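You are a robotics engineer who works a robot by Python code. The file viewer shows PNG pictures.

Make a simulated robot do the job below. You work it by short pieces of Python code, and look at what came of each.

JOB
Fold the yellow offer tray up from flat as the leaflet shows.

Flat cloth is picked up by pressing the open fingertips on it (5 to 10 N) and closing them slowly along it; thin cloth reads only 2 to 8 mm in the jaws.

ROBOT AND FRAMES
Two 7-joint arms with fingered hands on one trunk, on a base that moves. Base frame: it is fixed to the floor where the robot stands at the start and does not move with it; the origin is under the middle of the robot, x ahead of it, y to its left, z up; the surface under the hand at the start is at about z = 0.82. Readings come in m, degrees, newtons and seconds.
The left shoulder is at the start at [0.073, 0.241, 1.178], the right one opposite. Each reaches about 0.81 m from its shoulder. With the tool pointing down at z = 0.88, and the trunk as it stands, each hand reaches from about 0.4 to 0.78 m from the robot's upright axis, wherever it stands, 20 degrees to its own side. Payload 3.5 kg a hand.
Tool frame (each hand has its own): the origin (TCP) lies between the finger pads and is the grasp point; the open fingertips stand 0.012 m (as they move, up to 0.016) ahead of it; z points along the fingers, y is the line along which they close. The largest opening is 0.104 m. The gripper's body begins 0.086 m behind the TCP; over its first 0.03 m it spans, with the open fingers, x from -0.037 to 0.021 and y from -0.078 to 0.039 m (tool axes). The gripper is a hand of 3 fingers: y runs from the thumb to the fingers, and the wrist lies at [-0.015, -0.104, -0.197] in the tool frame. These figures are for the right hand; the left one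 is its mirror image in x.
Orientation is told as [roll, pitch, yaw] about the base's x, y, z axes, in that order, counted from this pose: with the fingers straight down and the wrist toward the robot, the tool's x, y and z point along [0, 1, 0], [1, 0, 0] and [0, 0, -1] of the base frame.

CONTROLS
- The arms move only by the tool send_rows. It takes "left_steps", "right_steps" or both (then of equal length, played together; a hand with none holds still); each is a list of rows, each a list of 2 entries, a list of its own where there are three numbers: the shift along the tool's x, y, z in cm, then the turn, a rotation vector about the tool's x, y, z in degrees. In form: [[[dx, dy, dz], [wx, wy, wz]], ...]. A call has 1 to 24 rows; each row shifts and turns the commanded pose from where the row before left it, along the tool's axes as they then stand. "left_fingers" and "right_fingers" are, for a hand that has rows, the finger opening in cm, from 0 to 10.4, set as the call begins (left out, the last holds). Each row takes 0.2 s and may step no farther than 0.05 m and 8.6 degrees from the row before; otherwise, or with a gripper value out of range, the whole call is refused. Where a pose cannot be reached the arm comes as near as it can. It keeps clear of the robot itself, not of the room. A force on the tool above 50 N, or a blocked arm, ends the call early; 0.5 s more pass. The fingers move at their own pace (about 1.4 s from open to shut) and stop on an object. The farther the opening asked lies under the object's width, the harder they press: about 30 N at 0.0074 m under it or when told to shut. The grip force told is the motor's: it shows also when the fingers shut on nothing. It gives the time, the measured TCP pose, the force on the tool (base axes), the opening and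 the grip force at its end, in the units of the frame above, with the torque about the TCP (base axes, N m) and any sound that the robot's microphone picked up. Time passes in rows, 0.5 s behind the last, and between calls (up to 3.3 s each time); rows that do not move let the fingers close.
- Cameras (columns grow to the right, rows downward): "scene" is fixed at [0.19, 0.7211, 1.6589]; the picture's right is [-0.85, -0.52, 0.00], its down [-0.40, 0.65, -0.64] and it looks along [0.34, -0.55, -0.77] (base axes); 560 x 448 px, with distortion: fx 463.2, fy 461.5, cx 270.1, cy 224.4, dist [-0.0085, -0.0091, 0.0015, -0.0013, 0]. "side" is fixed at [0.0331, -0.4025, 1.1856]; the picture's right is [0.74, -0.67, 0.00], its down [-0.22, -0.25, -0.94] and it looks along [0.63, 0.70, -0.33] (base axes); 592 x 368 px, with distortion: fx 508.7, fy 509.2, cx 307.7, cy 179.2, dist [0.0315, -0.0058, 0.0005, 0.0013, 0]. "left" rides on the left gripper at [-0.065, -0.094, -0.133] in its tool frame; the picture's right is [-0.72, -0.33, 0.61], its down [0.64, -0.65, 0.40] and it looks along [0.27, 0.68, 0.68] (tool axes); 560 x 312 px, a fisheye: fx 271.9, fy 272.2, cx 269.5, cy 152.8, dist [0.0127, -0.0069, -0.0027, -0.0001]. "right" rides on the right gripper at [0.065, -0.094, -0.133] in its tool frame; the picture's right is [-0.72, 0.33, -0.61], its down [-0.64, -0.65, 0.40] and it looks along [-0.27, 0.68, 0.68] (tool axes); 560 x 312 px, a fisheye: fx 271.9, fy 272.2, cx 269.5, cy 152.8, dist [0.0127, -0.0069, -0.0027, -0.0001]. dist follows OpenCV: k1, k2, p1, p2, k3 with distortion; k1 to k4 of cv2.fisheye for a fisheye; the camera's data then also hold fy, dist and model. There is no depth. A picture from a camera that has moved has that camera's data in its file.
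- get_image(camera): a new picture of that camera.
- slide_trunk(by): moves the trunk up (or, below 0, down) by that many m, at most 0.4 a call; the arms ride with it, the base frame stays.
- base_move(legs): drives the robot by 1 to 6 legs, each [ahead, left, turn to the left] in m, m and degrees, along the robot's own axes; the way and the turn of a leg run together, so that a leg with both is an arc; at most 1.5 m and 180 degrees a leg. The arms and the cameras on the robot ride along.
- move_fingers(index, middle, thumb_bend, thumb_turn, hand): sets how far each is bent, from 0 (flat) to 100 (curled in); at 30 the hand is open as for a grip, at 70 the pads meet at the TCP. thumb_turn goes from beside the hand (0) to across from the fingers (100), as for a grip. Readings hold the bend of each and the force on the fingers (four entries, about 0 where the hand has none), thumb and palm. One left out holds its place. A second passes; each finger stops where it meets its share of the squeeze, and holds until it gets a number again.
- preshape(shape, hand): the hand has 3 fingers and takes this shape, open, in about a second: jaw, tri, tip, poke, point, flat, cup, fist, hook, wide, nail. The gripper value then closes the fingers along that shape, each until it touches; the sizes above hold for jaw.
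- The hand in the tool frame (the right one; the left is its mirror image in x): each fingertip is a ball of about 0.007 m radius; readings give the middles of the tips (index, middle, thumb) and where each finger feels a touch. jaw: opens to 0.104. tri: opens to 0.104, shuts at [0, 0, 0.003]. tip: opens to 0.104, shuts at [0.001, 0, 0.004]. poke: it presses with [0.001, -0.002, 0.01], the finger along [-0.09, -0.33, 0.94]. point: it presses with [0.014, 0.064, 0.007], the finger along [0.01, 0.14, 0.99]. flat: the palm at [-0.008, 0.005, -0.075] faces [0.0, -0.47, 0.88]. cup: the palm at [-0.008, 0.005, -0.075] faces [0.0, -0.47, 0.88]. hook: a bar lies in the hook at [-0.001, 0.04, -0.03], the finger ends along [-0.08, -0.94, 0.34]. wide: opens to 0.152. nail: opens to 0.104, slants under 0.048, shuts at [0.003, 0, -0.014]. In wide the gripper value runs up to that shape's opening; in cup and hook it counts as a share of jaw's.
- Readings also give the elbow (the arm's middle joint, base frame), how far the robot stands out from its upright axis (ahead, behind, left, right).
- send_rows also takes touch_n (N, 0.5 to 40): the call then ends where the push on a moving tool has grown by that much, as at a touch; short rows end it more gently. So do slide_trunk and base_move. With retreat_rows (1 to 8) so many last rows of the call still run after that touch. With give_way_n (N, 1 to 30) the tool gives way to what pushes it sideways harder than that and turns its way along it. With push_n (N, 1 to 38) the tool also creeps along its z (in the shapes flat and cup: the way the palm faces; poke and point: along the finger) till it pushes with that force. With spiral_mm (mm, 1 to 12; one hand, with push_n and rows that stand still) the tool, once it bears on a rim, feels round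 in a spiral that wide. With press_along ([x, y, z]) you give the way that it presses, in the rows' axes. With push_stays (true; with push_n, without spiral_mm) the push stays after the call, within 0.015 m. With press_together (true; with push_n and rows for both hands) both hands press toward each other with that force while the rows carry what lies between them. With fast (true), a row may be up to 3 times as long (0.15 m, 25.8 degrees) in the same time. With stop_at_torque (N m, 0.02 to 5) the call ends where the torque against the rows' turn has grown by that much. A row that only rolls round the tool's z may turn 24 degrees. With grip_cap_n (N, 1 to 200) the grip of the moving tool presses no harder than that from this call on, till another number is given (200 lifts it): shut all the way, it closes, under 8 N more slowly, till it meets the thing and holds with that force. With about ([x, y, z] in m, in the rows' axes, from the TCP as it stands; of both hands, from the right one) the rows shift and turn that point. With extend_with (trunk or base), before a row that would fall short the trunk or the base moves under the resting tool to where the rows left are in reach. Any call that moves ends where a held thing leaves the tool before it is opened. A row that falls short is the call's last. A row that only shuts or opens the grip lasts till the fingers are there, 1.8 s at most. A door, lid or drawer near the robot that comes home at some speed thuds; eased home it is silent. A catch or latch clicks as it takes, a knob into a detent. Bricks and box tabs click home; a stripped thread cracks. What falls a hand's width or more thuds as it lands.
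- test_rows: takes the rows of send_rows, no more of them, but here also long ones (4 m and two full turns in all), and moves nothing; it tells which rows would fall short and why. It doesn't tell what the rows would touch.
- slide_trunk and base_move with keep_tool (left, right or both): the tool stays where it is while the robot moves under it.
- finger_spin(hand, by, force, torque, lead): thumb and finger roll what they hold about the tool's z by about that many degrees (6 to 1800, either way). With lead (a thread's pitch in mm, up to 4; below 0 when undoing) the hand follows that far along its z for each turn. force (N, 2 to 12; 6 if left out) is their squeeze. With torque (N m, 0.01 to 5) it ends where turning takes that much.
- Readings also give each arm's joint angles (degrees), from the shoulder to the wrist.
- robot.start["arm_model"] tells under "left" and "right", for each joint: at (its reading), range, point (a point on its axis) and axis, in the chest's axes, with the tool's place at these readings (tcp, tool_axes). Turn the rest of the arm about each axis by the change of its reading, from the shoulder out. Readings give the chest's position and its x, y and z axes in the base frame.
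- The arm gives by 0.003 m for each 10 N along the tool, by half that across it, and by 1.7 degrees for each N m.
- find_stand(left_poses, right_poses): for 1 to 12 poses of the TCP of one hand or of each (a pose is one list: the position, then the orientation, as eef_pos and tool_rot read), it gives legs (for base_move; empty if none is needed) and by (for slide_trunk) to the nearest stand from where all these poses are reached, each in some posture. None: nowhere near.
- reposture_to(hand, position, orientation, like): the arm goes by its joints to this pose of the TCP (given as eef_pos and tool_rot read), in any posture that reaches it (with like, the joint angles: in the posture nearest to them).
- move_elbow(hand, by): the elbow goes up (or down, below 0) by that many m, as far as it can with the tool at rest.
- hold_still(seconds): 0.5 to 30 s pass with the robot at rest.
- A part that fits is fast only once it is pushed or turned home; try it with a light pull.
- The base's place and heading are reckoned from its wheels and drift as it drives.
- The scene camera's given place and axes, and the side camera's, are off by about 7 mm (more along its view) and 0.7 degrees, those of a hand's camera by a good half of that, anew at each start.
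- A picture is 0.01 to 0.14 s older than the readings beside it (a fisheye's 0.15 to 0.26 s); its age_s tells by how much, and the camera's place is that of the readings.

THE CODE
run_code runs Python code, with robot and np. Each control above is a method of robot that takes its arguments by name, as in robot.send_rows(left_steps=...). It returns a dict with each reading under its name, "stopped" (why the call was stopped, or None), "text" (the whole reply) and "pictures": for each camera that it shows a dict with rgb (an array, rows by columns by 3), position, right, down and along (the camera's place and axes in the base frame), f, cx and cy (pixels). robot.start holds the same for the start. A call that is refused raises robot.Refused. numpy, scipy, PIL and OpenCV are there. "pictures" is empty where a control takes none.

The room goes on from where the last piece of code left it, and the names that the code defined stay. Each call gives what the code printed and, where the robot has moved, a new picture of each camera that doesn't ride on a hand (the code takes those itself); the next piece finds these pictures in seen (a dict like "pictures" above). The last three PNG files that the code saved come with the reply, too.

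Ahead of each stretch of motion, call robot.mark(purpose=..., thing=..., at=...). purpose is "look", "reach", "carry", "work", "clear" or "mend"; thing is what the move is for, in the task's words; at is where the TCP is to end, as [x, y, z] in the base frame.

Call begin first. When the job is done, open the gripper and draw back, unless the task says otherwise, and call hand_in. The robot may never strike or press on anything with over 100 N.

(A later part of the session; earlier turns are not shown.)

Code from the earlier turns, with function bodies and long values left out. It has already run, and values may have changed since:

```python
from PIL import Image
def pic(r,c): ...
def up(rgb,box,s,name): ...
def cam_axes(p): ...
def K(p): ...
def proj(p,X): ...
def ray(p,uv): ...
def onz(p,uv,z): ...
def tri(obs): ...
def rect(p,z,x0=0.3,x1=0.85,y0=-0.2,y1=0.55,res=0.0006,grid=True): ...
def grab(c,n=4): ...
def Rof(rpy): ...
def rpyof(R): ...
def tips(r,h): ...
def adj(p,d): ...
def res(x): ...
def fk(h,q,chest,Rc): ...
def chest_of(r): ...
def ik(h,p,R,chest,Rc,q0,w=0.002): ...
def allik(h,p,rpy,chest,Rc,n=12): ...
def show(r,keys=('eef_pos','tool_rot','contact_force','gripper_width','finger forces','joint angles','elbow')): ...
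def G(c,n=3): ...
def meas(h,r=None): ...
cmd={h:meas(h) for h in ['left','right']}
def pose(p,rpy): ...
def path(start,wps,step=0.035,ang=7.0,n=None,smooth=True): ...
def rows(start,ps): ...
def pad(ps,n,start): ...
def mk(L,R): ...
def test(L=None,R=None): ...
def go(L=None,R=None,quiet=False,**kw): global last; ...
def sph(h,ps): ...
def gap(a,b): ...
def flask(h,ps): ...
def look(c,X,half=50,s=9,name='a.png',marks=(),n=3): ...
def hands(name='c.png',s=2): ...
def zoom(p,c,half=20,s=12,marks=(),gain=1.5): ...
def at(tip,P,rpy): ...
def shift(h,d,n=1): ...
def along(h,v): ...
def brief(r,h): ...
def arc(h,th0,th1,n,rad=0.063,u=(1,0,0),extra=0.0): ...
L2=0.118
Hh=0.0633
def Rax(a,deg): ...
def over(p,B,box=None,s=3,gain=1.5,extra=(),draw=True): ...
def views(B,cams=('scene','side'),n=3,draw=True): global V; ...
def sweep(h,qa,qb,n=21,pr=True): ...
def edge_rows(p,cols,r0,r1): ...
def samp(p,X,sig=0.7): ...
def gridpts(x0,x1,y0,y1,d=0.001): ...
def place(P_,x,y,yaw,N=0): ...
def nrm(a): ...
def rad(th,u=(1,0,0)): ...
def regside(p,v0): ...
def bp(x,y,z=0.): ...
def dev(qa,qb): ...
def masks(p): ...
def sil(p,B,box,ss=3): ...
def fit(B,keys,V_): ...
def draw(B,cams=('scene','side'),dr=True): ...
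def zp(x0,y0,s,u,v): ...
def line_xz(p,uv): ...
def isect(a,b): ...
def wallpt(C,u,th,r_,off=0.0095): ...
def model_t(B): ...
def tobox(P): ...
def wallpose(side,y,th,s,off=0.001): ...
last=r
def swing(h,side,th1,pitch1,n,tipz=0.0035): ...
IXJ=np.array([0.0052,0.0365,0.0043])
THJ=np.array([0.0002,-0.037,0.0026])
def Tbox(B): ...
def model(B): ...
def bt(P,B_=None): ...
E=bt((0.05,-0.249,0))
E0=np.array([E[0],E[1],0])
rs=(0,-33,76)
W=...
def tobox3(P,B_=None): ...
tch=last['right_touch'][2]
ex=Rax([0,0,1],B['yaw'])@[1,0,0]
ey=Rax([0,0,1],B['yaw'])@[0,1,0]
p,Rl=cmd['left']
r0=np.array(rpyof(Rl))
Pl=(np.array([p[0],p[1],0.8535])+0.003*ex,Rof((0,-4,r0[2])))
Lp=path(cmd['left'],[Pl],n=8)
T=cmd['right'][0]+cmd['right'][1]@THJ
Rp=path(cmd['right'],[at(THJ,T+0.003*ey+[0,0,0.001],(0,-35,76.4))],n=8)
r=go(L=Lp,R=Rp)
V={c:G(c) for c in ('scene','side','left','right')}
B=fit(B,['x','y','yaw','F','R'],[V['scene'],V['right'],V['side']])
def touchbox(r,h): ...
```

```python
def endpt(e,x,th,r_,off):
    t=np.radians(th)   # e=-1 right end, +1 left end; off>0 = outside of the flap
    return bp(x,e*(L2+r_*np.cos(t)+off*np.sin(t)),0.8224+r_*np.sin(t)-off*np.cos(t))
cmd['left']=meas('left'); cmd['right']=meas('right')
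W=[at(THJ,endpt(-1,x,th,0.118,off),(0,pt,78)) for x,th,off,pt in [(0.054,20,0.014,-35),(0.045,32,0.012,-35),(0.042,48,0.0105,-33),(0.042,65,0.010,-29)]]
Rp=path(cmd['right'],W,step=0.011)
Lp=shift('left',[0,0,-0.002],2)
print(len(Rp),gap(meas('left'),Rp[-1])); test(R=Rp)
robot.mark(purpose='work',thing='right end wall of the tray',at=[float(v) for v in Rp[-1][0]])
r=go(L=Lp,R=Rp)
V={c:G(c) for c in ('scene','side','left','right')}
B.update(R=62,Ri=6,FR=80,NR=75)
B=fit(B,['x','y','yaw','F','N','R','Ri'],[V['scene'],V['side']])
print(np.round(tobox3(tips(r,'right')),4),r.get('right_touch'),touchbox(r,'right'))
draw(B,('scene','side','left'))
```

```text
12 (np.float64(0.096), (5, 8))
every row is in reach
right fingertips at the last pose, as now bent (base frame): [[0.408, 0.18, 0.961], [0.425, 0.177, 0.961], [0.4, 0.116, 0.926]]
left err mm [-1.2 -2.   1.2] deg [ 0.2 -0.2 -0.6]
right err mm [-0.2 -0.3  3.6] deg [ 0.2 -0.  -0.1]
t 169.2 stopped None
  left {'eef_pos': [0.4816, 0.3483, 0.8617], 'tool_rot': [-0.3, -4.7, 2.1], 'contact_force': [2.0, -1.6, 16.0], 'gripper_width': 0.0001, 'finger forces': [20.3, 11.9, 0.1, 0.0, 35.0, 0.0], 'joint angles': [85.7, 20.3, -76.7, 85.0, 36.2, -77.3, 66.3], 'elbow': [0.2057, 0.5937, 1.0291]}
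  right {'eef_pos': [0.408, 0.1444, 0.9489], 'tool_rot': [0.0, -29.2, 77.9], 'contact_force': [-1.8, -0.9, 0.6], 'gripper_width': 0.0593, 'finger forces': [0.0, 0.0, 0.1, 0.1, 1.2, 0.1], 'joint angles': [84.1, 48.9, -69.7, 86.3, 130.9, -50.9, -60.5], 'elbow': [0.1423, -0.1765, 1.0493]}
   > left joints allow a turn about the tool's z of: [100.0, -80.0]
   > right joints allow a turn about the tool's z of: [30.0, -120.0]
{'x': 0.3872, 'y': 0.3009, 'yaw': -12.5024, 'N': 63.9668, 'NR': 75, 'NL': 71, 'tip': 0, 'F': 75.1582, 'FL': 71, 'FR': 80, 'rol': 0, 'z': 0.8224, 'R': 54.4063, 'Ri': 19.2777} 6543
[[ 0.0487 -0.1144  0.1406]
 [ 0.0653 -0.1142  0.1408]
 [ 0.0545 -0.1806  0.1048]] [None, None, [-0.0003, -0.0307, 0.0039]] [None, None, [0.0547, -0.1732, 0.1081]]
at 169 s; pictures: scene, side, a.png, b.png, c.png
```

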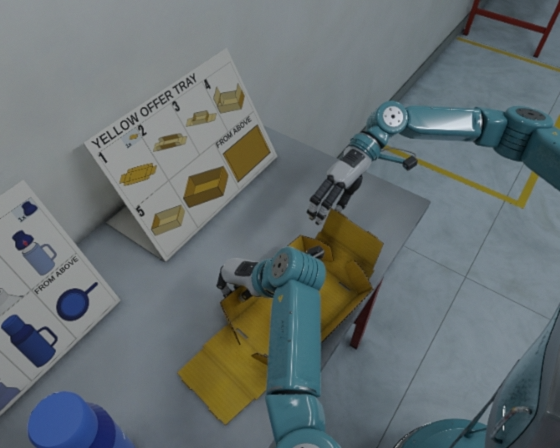

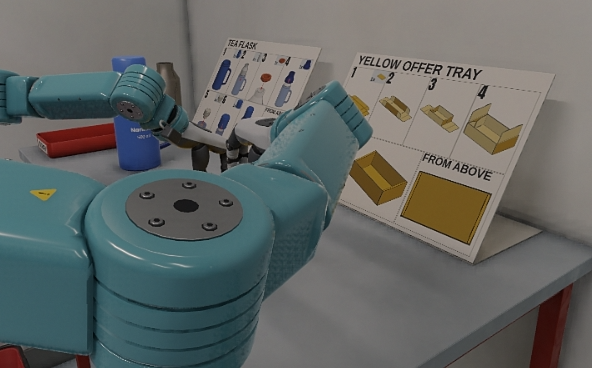

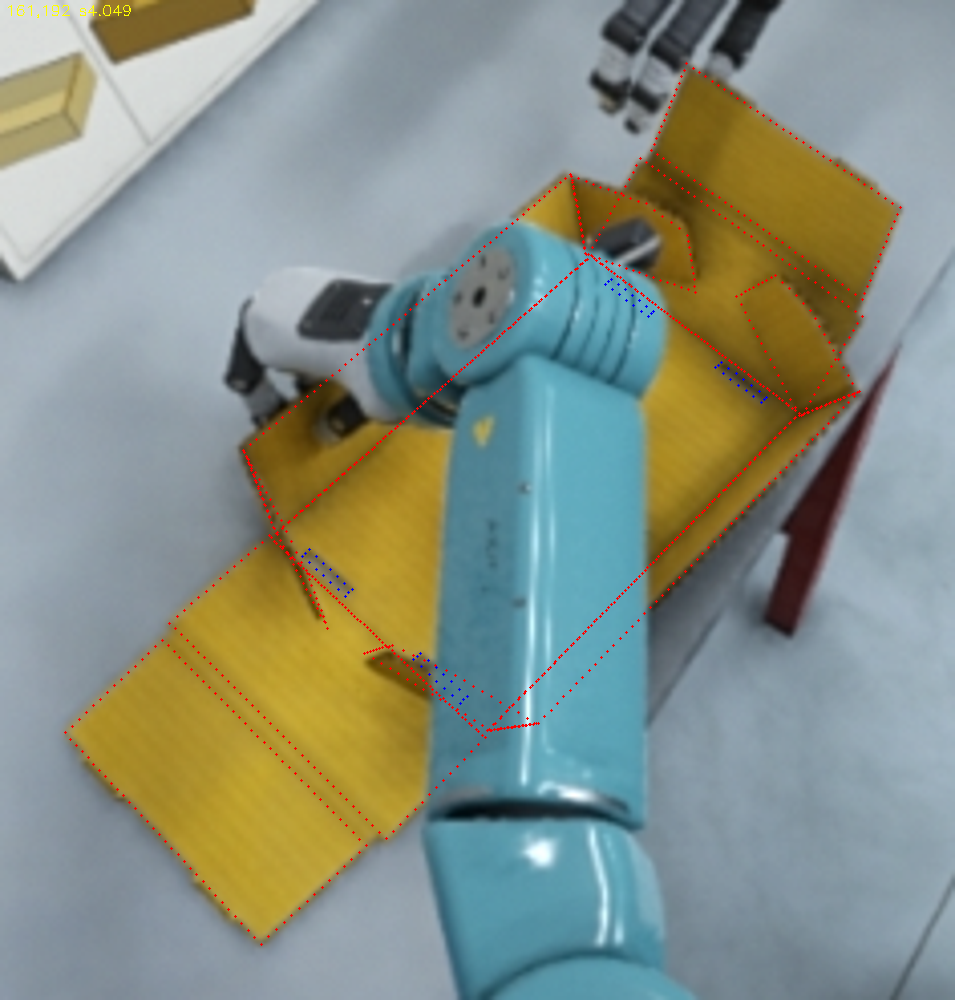

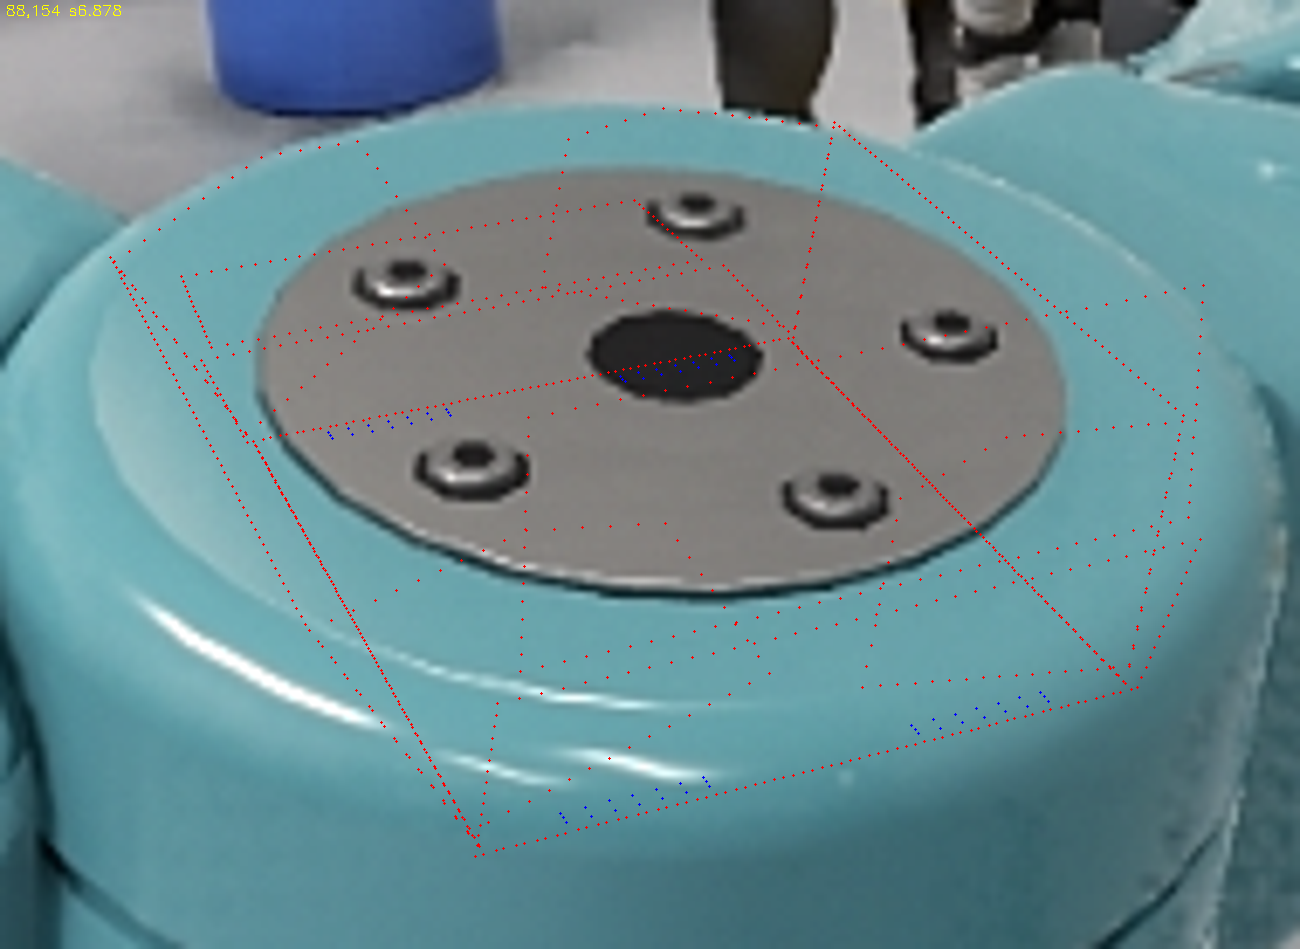

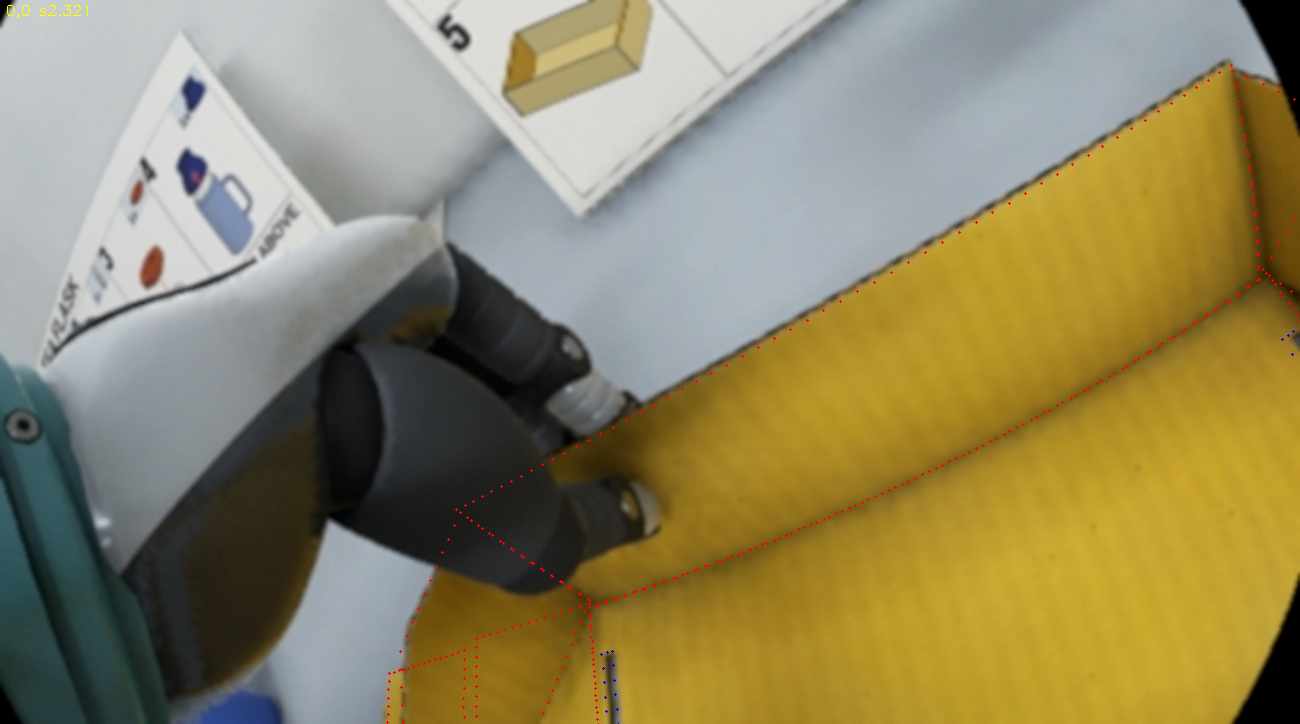

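```python
def flappt(e,x,R_,Ri,s,off):
    # point at distance s from the inner flap's hinge, off outside of its (inner) face
    d=lambda a:np.array([np.cos(np.radians(a)),np.sin(np.radians(a))]); a=R_+Ri
    q=Hh*d(R_)+0.008*d(R_+Ri/2)+s*d(a)+off*np.array([d(a)[1],-d(a)[0]])
    return bp(x,e*(L2+q[0]),0.8224+q[1])
cmd['right']=meas('right')
print(tobox(flappt(-1,0.0545,54.4,19.3,0.049,0.0095)),tobox(tips(last,'right')[2]))
W=[at(THJ,flappt(-1,0.0545,a,b,0.049,0.0095),(0,pt,77.5)) for a,b,pt in [(66,24,-26),(78,28,-22),(89,32,-18),(97,35,-15)]]
Rp=path(cmd['right'],W,step=0.012)
print(len(Rp),[gap(meas('left'),p) for p in Rp[-3:]],np.round(tobox(Rp[-1][0]+Rp[-1][1]@IXJ),3)); test(R=Rp)
```

```text
[ 0.0545     -0.1812199   0.92542681] [ 0.05451287 -0.18059284  0.92717769]
10 [(np.float64(0.035), (5, 8)), (np.float64(0.031), (5, 8)), (np.float64(0.029), (5, 8))] [ 0.049 -0.01   0.953]
every row is in reach
right fingertips at the last pose, as now bent (base frame): [[0.432, 0.283, 0.951], [0.448, 0.279, 0.951], [0.422, 0.21, 0.932]]
at 169 s; pictures: scene, side
```

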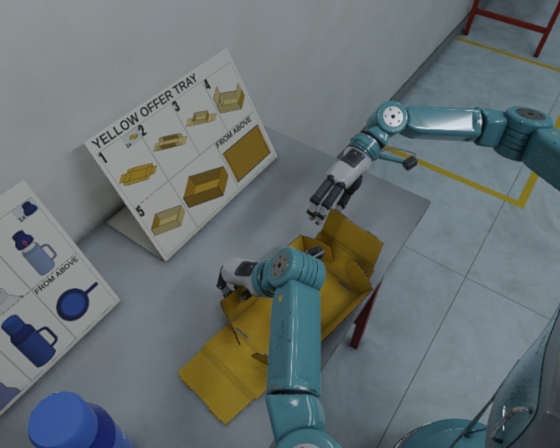

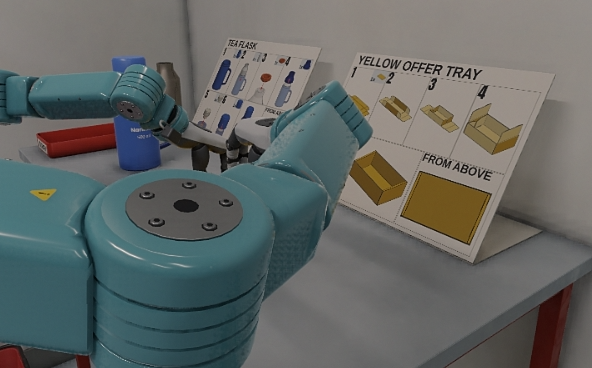

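```python
W=[at(THJ,flappt(-1,0.0545,a,b,0.049,0.0095),(0,pt,77.5)) for a,b,pt in [(66,24,-28),(78,28,-27),(89,32,-26),(97,35,-25)]]
Rp=path(cmd['right'],W,step=0.012)
print([gap(meas('left'),p) for p in Rp[-3:]])
robot.mark(purpose='work',thing='right end wall of the tray',at=[float(v) for v in Rp[-1][0]])
r=go(R=Rp)
V={c:G(c) for c in ('scene','side','left','right')}
B.update(R=97,Ri=35,FR=110,NR=100)
print(np.round(tobox3(tips(r,'right')),4),r.get('right_touch'),touchbox(r,'right'))
draw(B,('scene','right','left'))
```

```text
[(np.float64(0.042), (5, 8)), (np.float64(0.038), (5, 8)), (np.float64(0.034), (5, 8))]
right err mm [-1.3 -0.1 -0.7] deg [-0.1  0.   0.1]
t 171.6 stopped None
  left {'eef_pos': [0.4817, 0.3485, 0.8617], 'tool_rot': [-0.2, -4.7, 2.1], 'contact_force': [1.1, -1.4, 14.4], 'gripper_width': 0.0001, 'finger forces': [20.5, 11.9, 0.0, 0.0, 35.1, 0.0], 'joint angles': [85.6, 20.4, -76.7, 85.0, 36.2, -77.3, 66.2], 'elbow': [0.2057, 0.5937, 1.0291]}
  right {'eef_pos': [0.4287, 0.2413, 0.9526], 'tool_rot': [0.0, -24.9, 77.6], 'contact_force': [-0.5, -2.8, 1.3], 'gripper_width': 0.061, 'finger forces': [0.1, 0.0, 0.0, 0.0, 2.5, 0.0], 'joint angles': [92.3, 34.1, -77.8, 80.4, 121.9, -45.2, -48.0], 'elbow': [0.192, -0.1155, 1.0674]}
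   > right joints allow a turn about the tool's z of: [20.0, -60.0]
[[ 0.0482 -0.0143  0.1417]
 [ 0.0648 -0.0142  0.1419]
 [ 0.0538 -0.0835  0.1105]] [None, None, [-0.0004, -0.0354, 0.0081]] [None, None, [0.0539, -0.0779, 0.1079]]
at 172 s; pictures: scene, side, a.png, b.png, c.png
```

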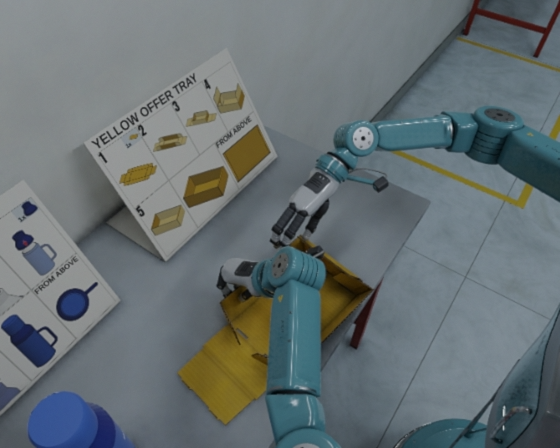

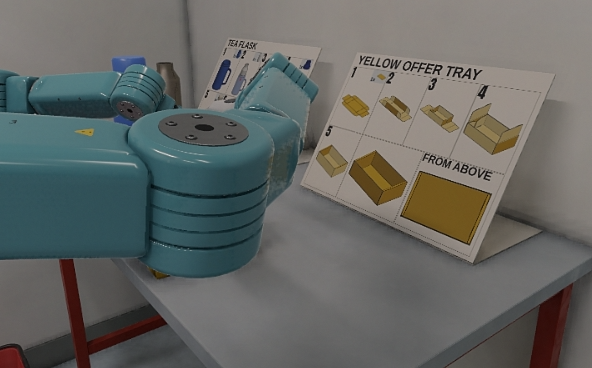

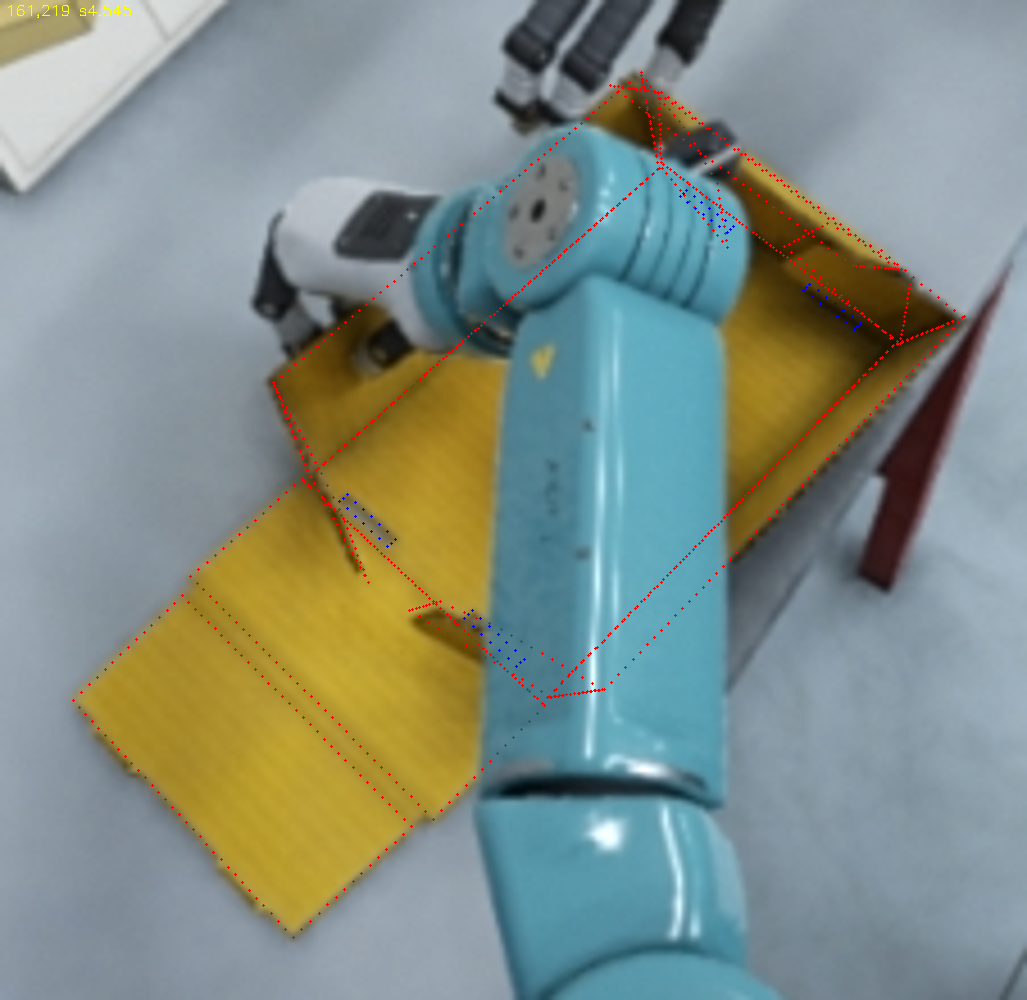

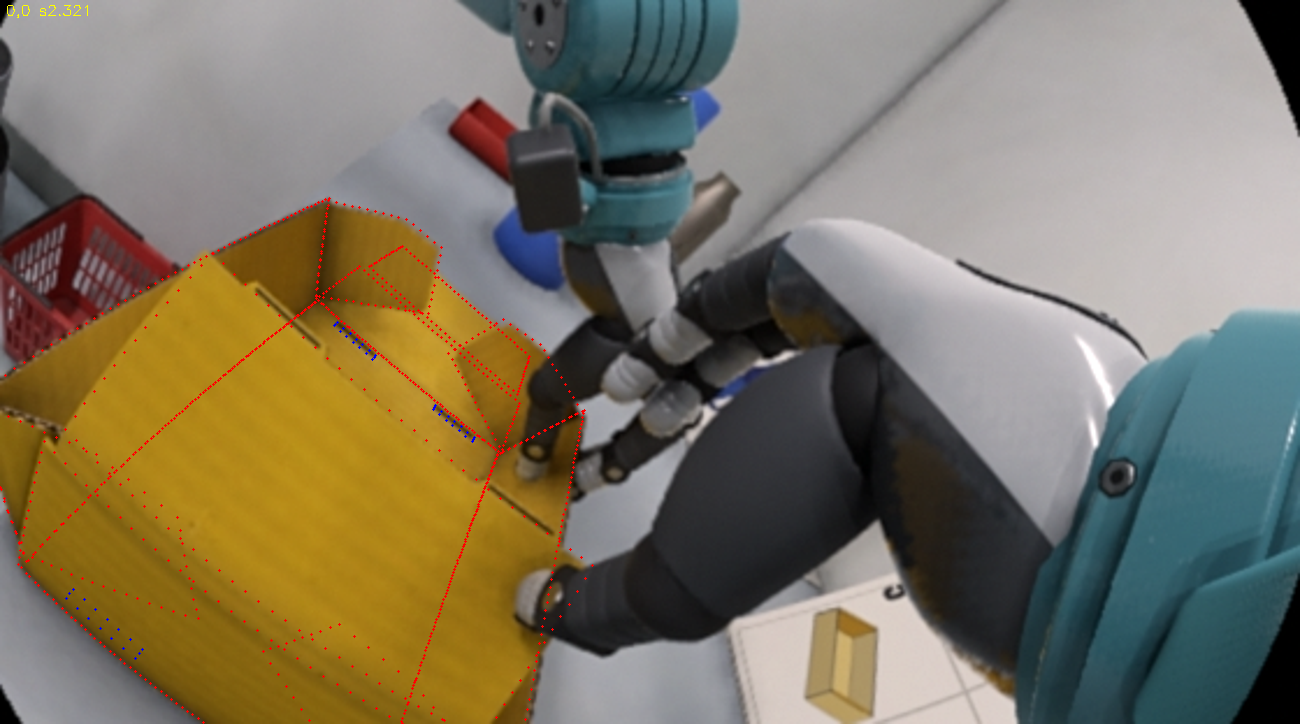

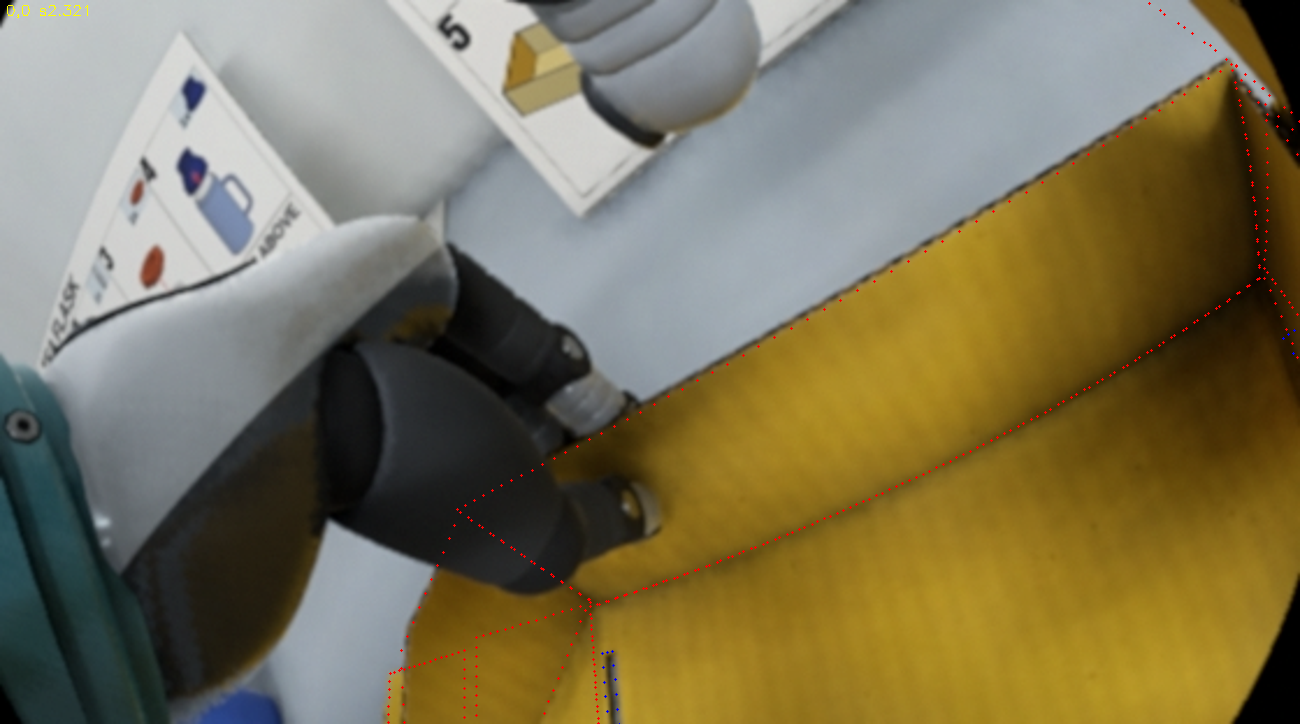

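```python
B.update(R=93,Ri=42)
B=fit(B,['x','y','yaw','F','N','R','Ri'],[V['scene'],V['right']])
pr=G('right',5); ps=G('scene',6)
Image.fromarray(over(pr,B,box=(0,70,200,312),s=5,gain=1.8,draw=False)).save('a.png')
Image.fromarray(over(pr,B,box=(0,70,200,312),s=5,gain=1.8)).save('b.png')
Image.fromarray(over(ps,B,box=(290,225,385,310),s=12,gain=2.2,draw=False)).save('c.png')
```

```text
{'x': 0.3872, 'y': 0.3006, 'yaw': -12.6007, 'N': 64.2579, 'NR': 100, 'NL': 71, 'tip': 0, 'F': 74.247, 'FL': 71, 'FR': 110, 'rol': 0, 'z': 0.8224, 'R': 97.4345, 'Ri': 44.2641} 2930
at 172 s; pictures: a.png, b.png, c.png
```

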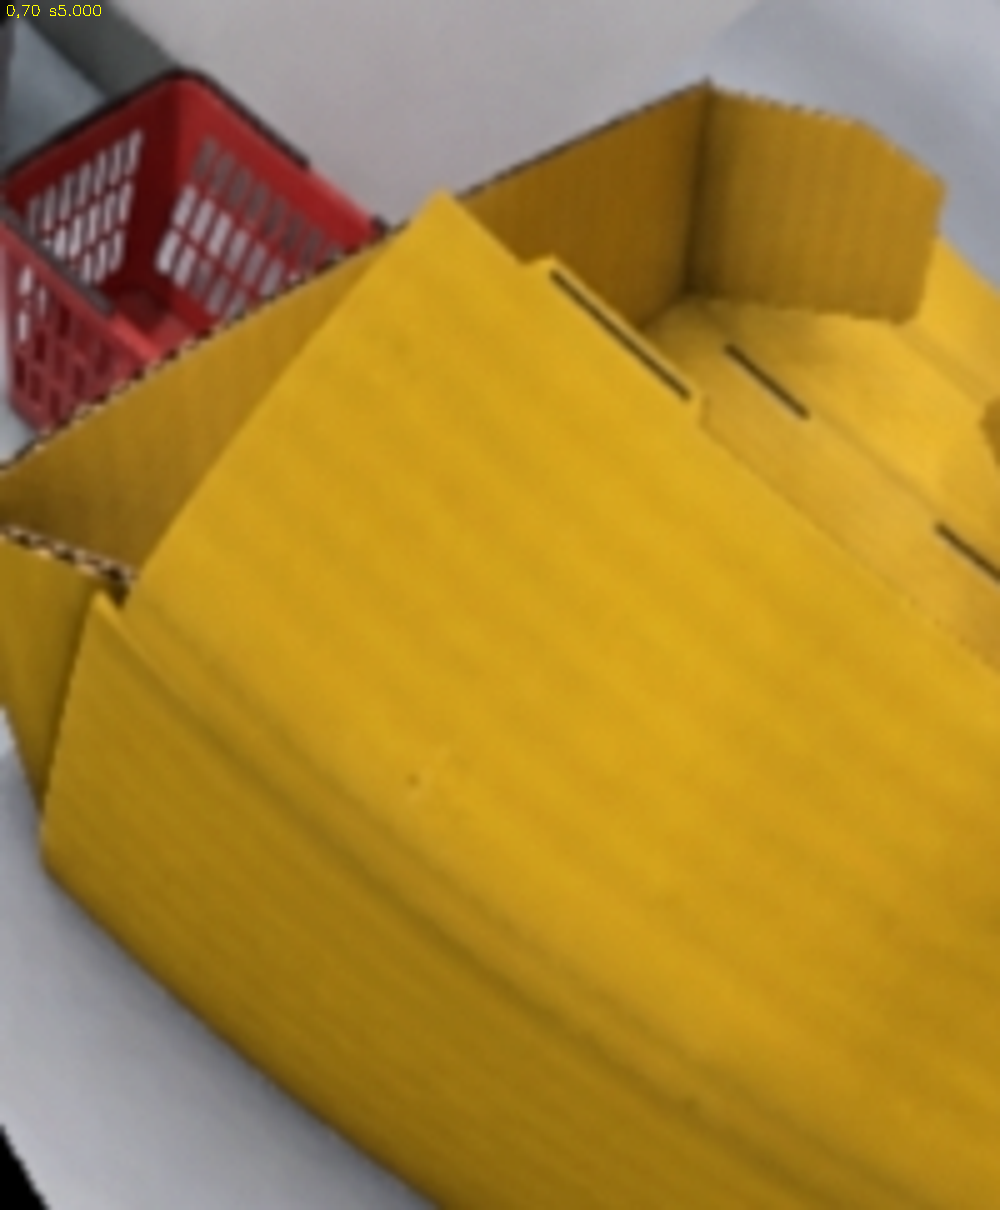

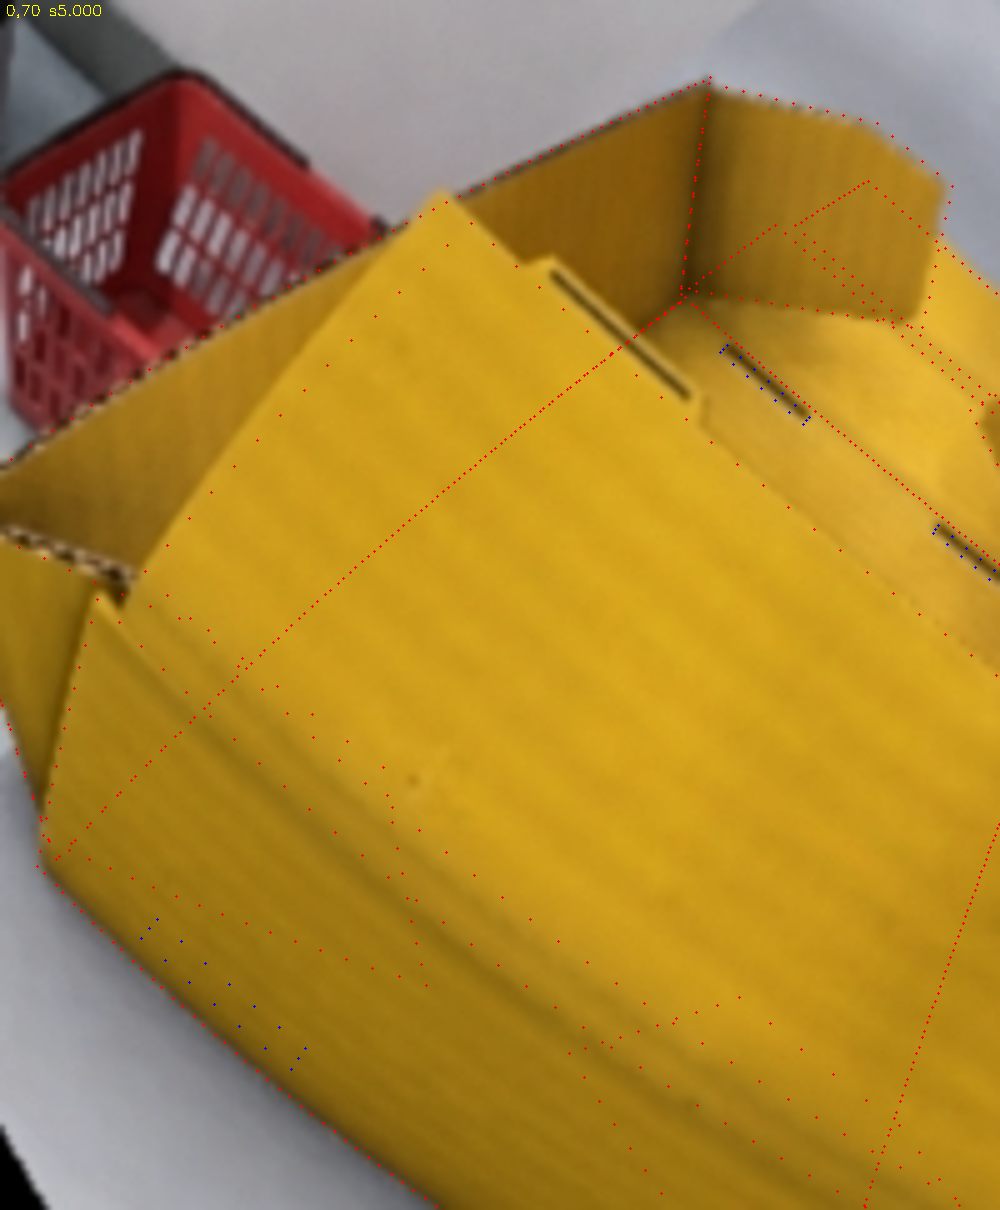

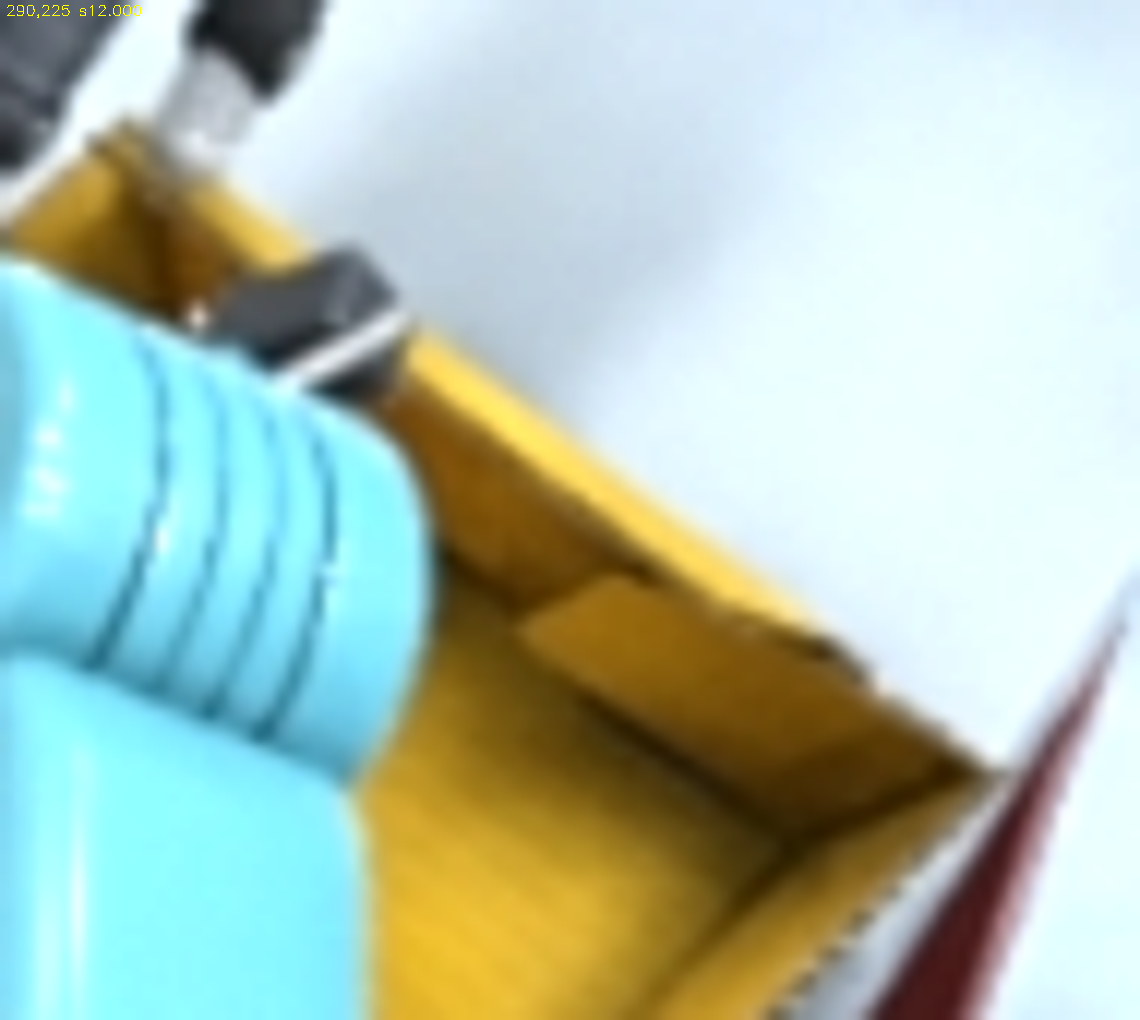

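```python
ch,Rc=chest_of(last); q0=np.array(last['right_joint angles']); 
q=q0.copy()
seq=[at(THJ,flappt(-1,0.0545,60,20,0.049,0.0095),(0,-28,77)),at(THJ,flappt(-1,0.05,33,8,0.049,0.0095),(0,-28,70)),pose(bp(0.0,-0.2,0.95),(0,-20,40)),pose(bp(-0.06,-0.11,0.93),(0,-14,10)),wallpose(-1,-0.05,76,0.09),wallpose(-1,-0.05,76,0.046)]
for P in path(meas('right'),seq,step=0.06,ang=15):
    q,e1,e2=ik('right',P[0],P[1],ch,Rc,q); print(np.round(P[0],3),np.round(q),round(e1,4),round(e2,1),gap(meas('left'),P))
Bsave=dict(B)
for cx,cy,yw in [(0.41,0.24,0),(0.42,0.23,0),(0.41,0.24,-5)]:
    B.update(x=cx,y=cy,yaw=yw); print('blank',cx,cy,yw)
    HR=wallpose(-1,-0.05,88,0.046); qq,e1,e2=ik('right',HR[0],HR[1],ch,Rc,q); print(' R',np.round(qq),round(e1,4))
    ql=np.array(last['left_joint angles'])
    TL=THJ*[-1,1,1]
    for P in [at(TL,bp(-0.02,0.24,0.832),(0,-33,yw-80)),at(TL,flappt(1,0.0,55,19,0.049,0.0095),(0,-22,yw-65)),at(TL,flappt(1,0.02,92,30,0.049,0.0095),(0,0,yw-30)),at(TL,flappt(1,0.036,92,75,0.049,0.0095),(0,27,yw+5)),at(TL,flappt(1,0.03,92,100,0.049,0.0095),(0,12,yw+35)),at(TL,flappt(1,0.03,90,125,0.049,0.0095),(0,0,yw+50)),pose(bp(0.063,0.11,0.86),(0,0,yw+50))]:
        ql,e1,e2=ik('left',P[0],P[1],ch,Rc,ql); print(' L',np.round(ql),round(e1,4),round(e2,1),gap(P,HR),round(flask('left',P),3),np.round(fk('left',ql,ch,Rc)[2][3],3))
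B=Bsave
```

```text
[0.418 0.19  0.952] [ 89.  43. -75.  85. 126. -47. -53.] 0.0 0.0 (np.float64(0.058), (5, 8))
[0.409 0.146 0.949] [ 86.  50. -72.  88. 129. -49. -57.] 0.0 0.0 (np.float64(0.094), (5, 8))
[0.401 0.106 0.909] [ 79.  56. -71.  92. 130. -44. -61.] 0.0 0.0 (np.float64(0.129), (5, 8))
[0.385 0.104 0.916] [ 84.  63. -78. 105. 115. -31. -38.] 0.0 0.0 (np.float64(0.127), (5, 8))
[0.36  0.105 0.941] [ 86.  68. -75. 120.  80. -33.   6.] 0.0 0.0 (np.float64(0.125), (5, 8))
[0.339 0.108 0.95 ] [ 84.  68. -71. 131.  56. -47.  37.] 0.0 0.0 (np.float64(0.124), (5, 8))
[0.322 0.144 0.943] [ 83.  56. -71. 138.  40. -70.  60.] 0.0 0.0 (np.float64(0.092), (5, 8))
[0.308 0.196 0.933] [ 85.  37. -75. 138.  32. -95.  77.] 0.0 0.0 (np.float64(0.049), (5, 8))
[0.294 0.24  0.924] [  85.   19.  -79.  132.   27. -114.   90.] 0.0 0.0 (np.float64(0.028), (5, 8))
[0.285 0.272 0.911] [ 101.    7.  -95.  122.   43. -115.  119.] 0.0 0.0 (np.float64(0.029), (5, 8))
[0.295 0.27  0.867] [  98.    7. -101.  119.   38. -111.  121.] 0.0 0.0 (np.float64(0.039), (5, 0))
blank 0.41 0.24 0
 R [101.  32. -98. 122.  45. -85.  95.] 0.0
 L [ 53.  38. -30.  76. 113. -72. -73.] 0.0001 0.0 (np.float64(0.226), (8, 5)) 0.039 [0.101 0.687 0.936]
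 L [ 65.  35. -36.  92.  87. -66. -30.] 0.0 0.0 (np.float64(0.173), (8, 0)) 0.103 [0.141 0.673 0.972]
 L [ 81.  14. -50.  82.  48. -84.  20.] 0.0 0.0 (np.float64(0.096), (5, 5)) 0.24 [0.208 0.567 1.018]
 L [ 99. -14. -52.  15.  46. -88.  30.] 0.0002 0.0 (np.float64(0.106), (5, 0)) 0.276 [0.213 0.421 1.108]
 L [  84.   -1.  -55.   60.   29. -104.   76.] 0.0 0.0 (np.float64(0.081), (5, 0)) 0.282 [0.215 0.484 1.027]
 L [  81.   -3.  -60.   63.   18. -111.   93.] 0.0 0.0 (np.float64(0.045), (4, 1)) 0.277 [0.209 0.473 1.012]
 L [  80.   -1.  -60.   62.   18. -108.   92.] 0.0 0.0 (np.float64(0.053), (4, 0)) 0.261 [0.208 0.483 1.008]
blank 0.42 0.23 0
 R [101.  33. -98. 120.  46. -83.  93.] 0.0
 L [ 55.  36. -32.  73. 113. -72. -73.] 0.0 0.0 (np.float64(0.226), (8, 5)) 0.034 [0.111 0.679 0.939]
 L [ 67.  33. -38.  89.  87. -65. -31.] 0.0 0.0 (np.float64(0.173), (8, 0)) 0.104 [0.15  0.664 0.976]
 L [ 83.  13. -52.  78.  49. -82.  20.] 0.0 0.0 (np.float64(0.096), (5, 5)) 0.246 [0.212 0.557 1.027]
 L [101. -15. -58.  11.  53. -85.  30.] 0.0081 1.2 (np.float64(0.106), (5, 0)) 0.285 [0.209 0.41  1.114]
 L [102. -23. -88.   3.  66. -81.  62.] 0.0235 3.3 (np.float64(0.081), (5, 0)) 0.292 [0.191 0.369 1.105]
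 L [100.  -2. -94.  56.  55. -97. 107.] 0.0 0.0 (np.float64(0.045), (4, 1)) 0.287 [0.224 0.474 1.092]
 L [ 99.  -1. -95.  56.  54. -95. 106.] 0.0 0.0 (np.float64(0.053), (4, 0)) 0.27 [0.225 0.482 1.086]
blank 0.41 0.24 -5
 R [100.  28. -97. 121.  46. -91. 100.] 0.0
 L [ 59.  32. -29.  62. 111. -82. -79.] 0.0 0.0 (np.float64(0.226), (8, 5)) 0.006 [0.133 0.659 0.946]
 L [ 68.  30. -34.  83.  90. -71. -39.] 0.0 0.0 (np.float64(0.173), (8, 0)) 0.083 [0.156 0.652 0.974]
 L [ 81.  13. -48.  78.  50. -83.  12.] 0.0 0.0 (np.float64(0.096), (5, 5)) 0.234 [0.209 0.558 1.018]
 L [100. -15. -54.  12.  50. -85.  24.] 0.0054 0.8 (np.float64(0.106), (5, 0)) 0.281 [0.21  0.412 1.114]
 L [101. -23. -76.   2.  55. -79.  56.] 0.0287 4.0 (np.float64(0.081), (5, 0)) 0.29 [0.192 0.37  1.11 ]
 L [  93.    1.  -81.   63.   41. -101.  100.] 0.0 0.0 (np.float64(0.045), (4, 1)) 0.284 [0.222 0.492 1.061]
 L [ 92.   3. -82.  61.  41. -98.  99.] 0.0 0.0 (np.float64(0.053), (4, 0)) 0.269 [0.222 0.499 1.056]
at 172 s; pictures: none, as the robot has not moved
```

```python
cmd['left']=meas('left'); cmd['right']=meas('right')
Bn=dict(B); Bn.update(x=0.39,y=0.272,yaw=3.0)
W=[at(THJ,flappt(-1,0.0545,a,b,s_,0.0095),(0,pt,yw)) for a,b,s_,pt,yw in [(86,30,0.049,-26,77),(66,20,0.050,-27,76),(48,13,0.055,-27,73),(42,10,0.074,-26,69)]]
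R1=path(cmd['right'],W,step=0.022)
Bo=B; B=Bn
W2_=[pose(R1[-1][0]+[-0.012,-0.002,0.028],(0,-22,58)),pose(bp(-0.055,-0.15,0.95),(0,-15,28)),pose(bp(-0.092,-0.065,0.928),(0,-13,7)),wallpose(-1,-0.04,77,0.092)]
R2=path(R1[-1],W2_,step=0.03,ang=7.5)
B=Bo
p,Rl=cmd['left']; r0=np.array(rpyof(Rl)); pb=tobox(p); B=Bn; pn=bp(*pb); B=Bo
Lw=path(cmd['left'],[(p+[0,0,0.014],Rl),((p+pn)/2+[0,0,0.016],Rof(r0+[0,0,8])),(pn+[0,0,0.014],Rof(r0+[0,0,15.6])),(pn+[0,0,0.0065],Rof(r0+[0,0,15.6]))],n=8)
Rp=R1+R2; Lp=pad([cmd['left']]*(len(R1)+2)+Lw,len(Rp),None)
print(len(R1),len(R2),len(Lp),[gap(a,b)[0] for a,b in zip(Lp,Rp)][::2])
print(np.round([tobox(a[0]+a[1]@THJ) for a in Rp],3))
test(L=Lp,R=Rp)
```

```text
8 12 20 [np.float64(0.041), np.float64(0.063), np.float64(0.089), np.float64(0.117), np.float64(0.136), np.float64(0.131), np.float64(0.111), np.float64(0.089), np.float64(0.054), np.float64(0.029)]
[[ 0.054 -0.099  0.941]
 [ 0.055 -0.117  0.941]
 [ 0.055 -0.135  0.94 ]
 [ 0.054 -0.154  0.938]
 [ 0.054 -0.171  0.933]
 [ 0.054 -0.188  0.923]
 [ 0.054 -0.205  0.92 ]
 [ 0.055 -0.224  0.923]
 [ 0.046 -0.226  0.944]
 [ 0.036 -0.228  0.953]
 [ 0.024 -0.227  0.953]
 [ 0.011 -0.225  0.95 ]
 [-0.003 -0.221  0.946]
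 [-0.017 -0.215  0.942]
 [-0.032 -0.209  0.938]
 [-0.049 -0.194  0.933]
 [-0.069 -0.172  0.929]
 [-0.086 -0.146  0.923]
 [-0.097 -0.122  0.915]
 [-0.104 -0.1    0.901]]
every row is in reach
left fingertips at the last pose, as now bent (base frame): [[0.474, 0.341, 0.854], [0.473, 0.361, 0.854], [0.463, 0.348, 0.857]]
right fingertips at the last pose, as now bent (base frame): [[0.336, 0.237, 0.914], [0.337, 0.22, 0.914], [0.263, 0.227, 0.898]]
at 172 s; pictures: scene, side
```

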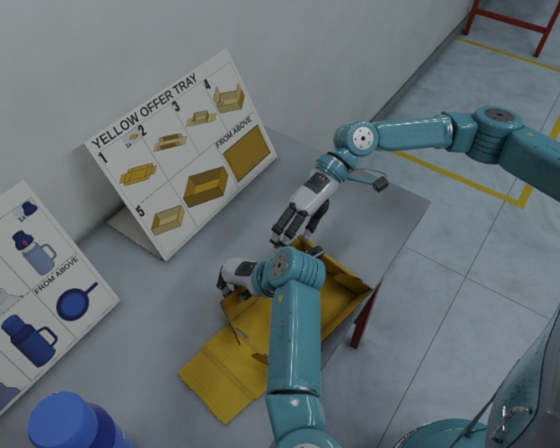

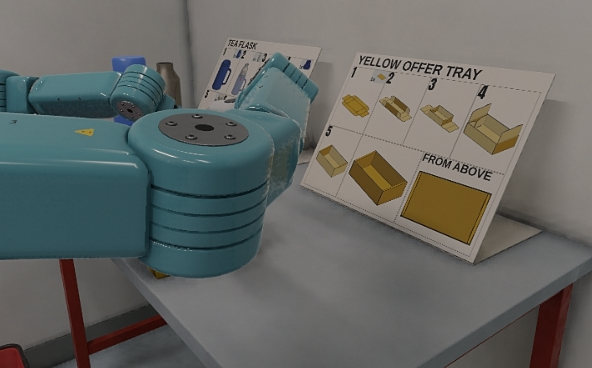

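```python
robot.mark(purpose='reach',thing='near long wall of the tray',at=[float(v) for v in Rp[-1][0]])
r=go(L=Lp,R=Rp)
B=Bn; B.update(R=33,Ri=8,NR=71,FR=68)
V={c:G(c) for c in ('scene','side','left','right')}
B=fit(B,['x','y','yaw'],[V['scene'],V['side']])
B=fit(B,['x','y','yaw','F','N','R','Ri'],[V['scene'],V['side'],V['right']])
draw(B,('scene','side','right'))
```

```text
left err mm [ 0.2  1.1 -5.6] deg [0.1 0.4 0.3]
right err mm [-0.1  0.9 -4.6] deg [ 0.  -0.1  0.1]
t 176.1 stopped None
  left {'eef_pos': [0.4683, 0.3446, 0.8626], 'tool_rot': [0.0, -4.3, 18.0], 'contact_force': [1.3, -0.1, 8.2], 'gripper_width': 0.0001, 'finger forces': [18.2, 13.3, 0.0, 0.0, 32.8, 0.0], 'joint angles': [86.1, 15.1, -77.3, 84.1, 32.3, -90.7, 81.2], 'elbow': [0.2131, 0.5646, 1.0267]}
  right {'eef_pos': [0.2995, 0.2281, 0.9072], 'tool_rot': [0.0, -13.1, 3.1], 'contact_force': [-0.1, 0.7, -0.9], 'gripper_width': 0.0612, 'finger forces': [0.0, 0.0, 0.1, 0.0, 0.0, 0.0], 'joint angles': [96.1, 24.9, -91.1, 132.6, 33.8, -102.4, 98.9], 'elbow': [0.212, -0.067, 1.0721]}
   > left joints allow a turn about the tool's z of: [120.0, -60.0]
   > right joints allow a turn about the tool's z of: [60.0, -190.0]
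{'x': 0.3916, 'y': 0.2705, 'yaw': 4.8448, 'N': 64.2579, 'NR': 71, 'NL': 71, 'tip': 0, 'F': 74.247, 'FL': 71, 'FR': 68, 'rol': 0, 'z': 0.8224, 'R': 33, 'Ri': 8} 4694
{'x': 0.3896, 'y': 0.2695, 'yaw': 4.8325, 'N': 65.8964, 'NR': 71, 'NL': 71, 'tip': 0, 'F': 75.3749, 'FL': 71, 'FR': 68, 'rol': 0, 'z': 0.8224, 'R': 35.6674, 'Ri': 12.5886} 9547
at 176 s; pictures: scene, side, a.png, b.png, c.png
```

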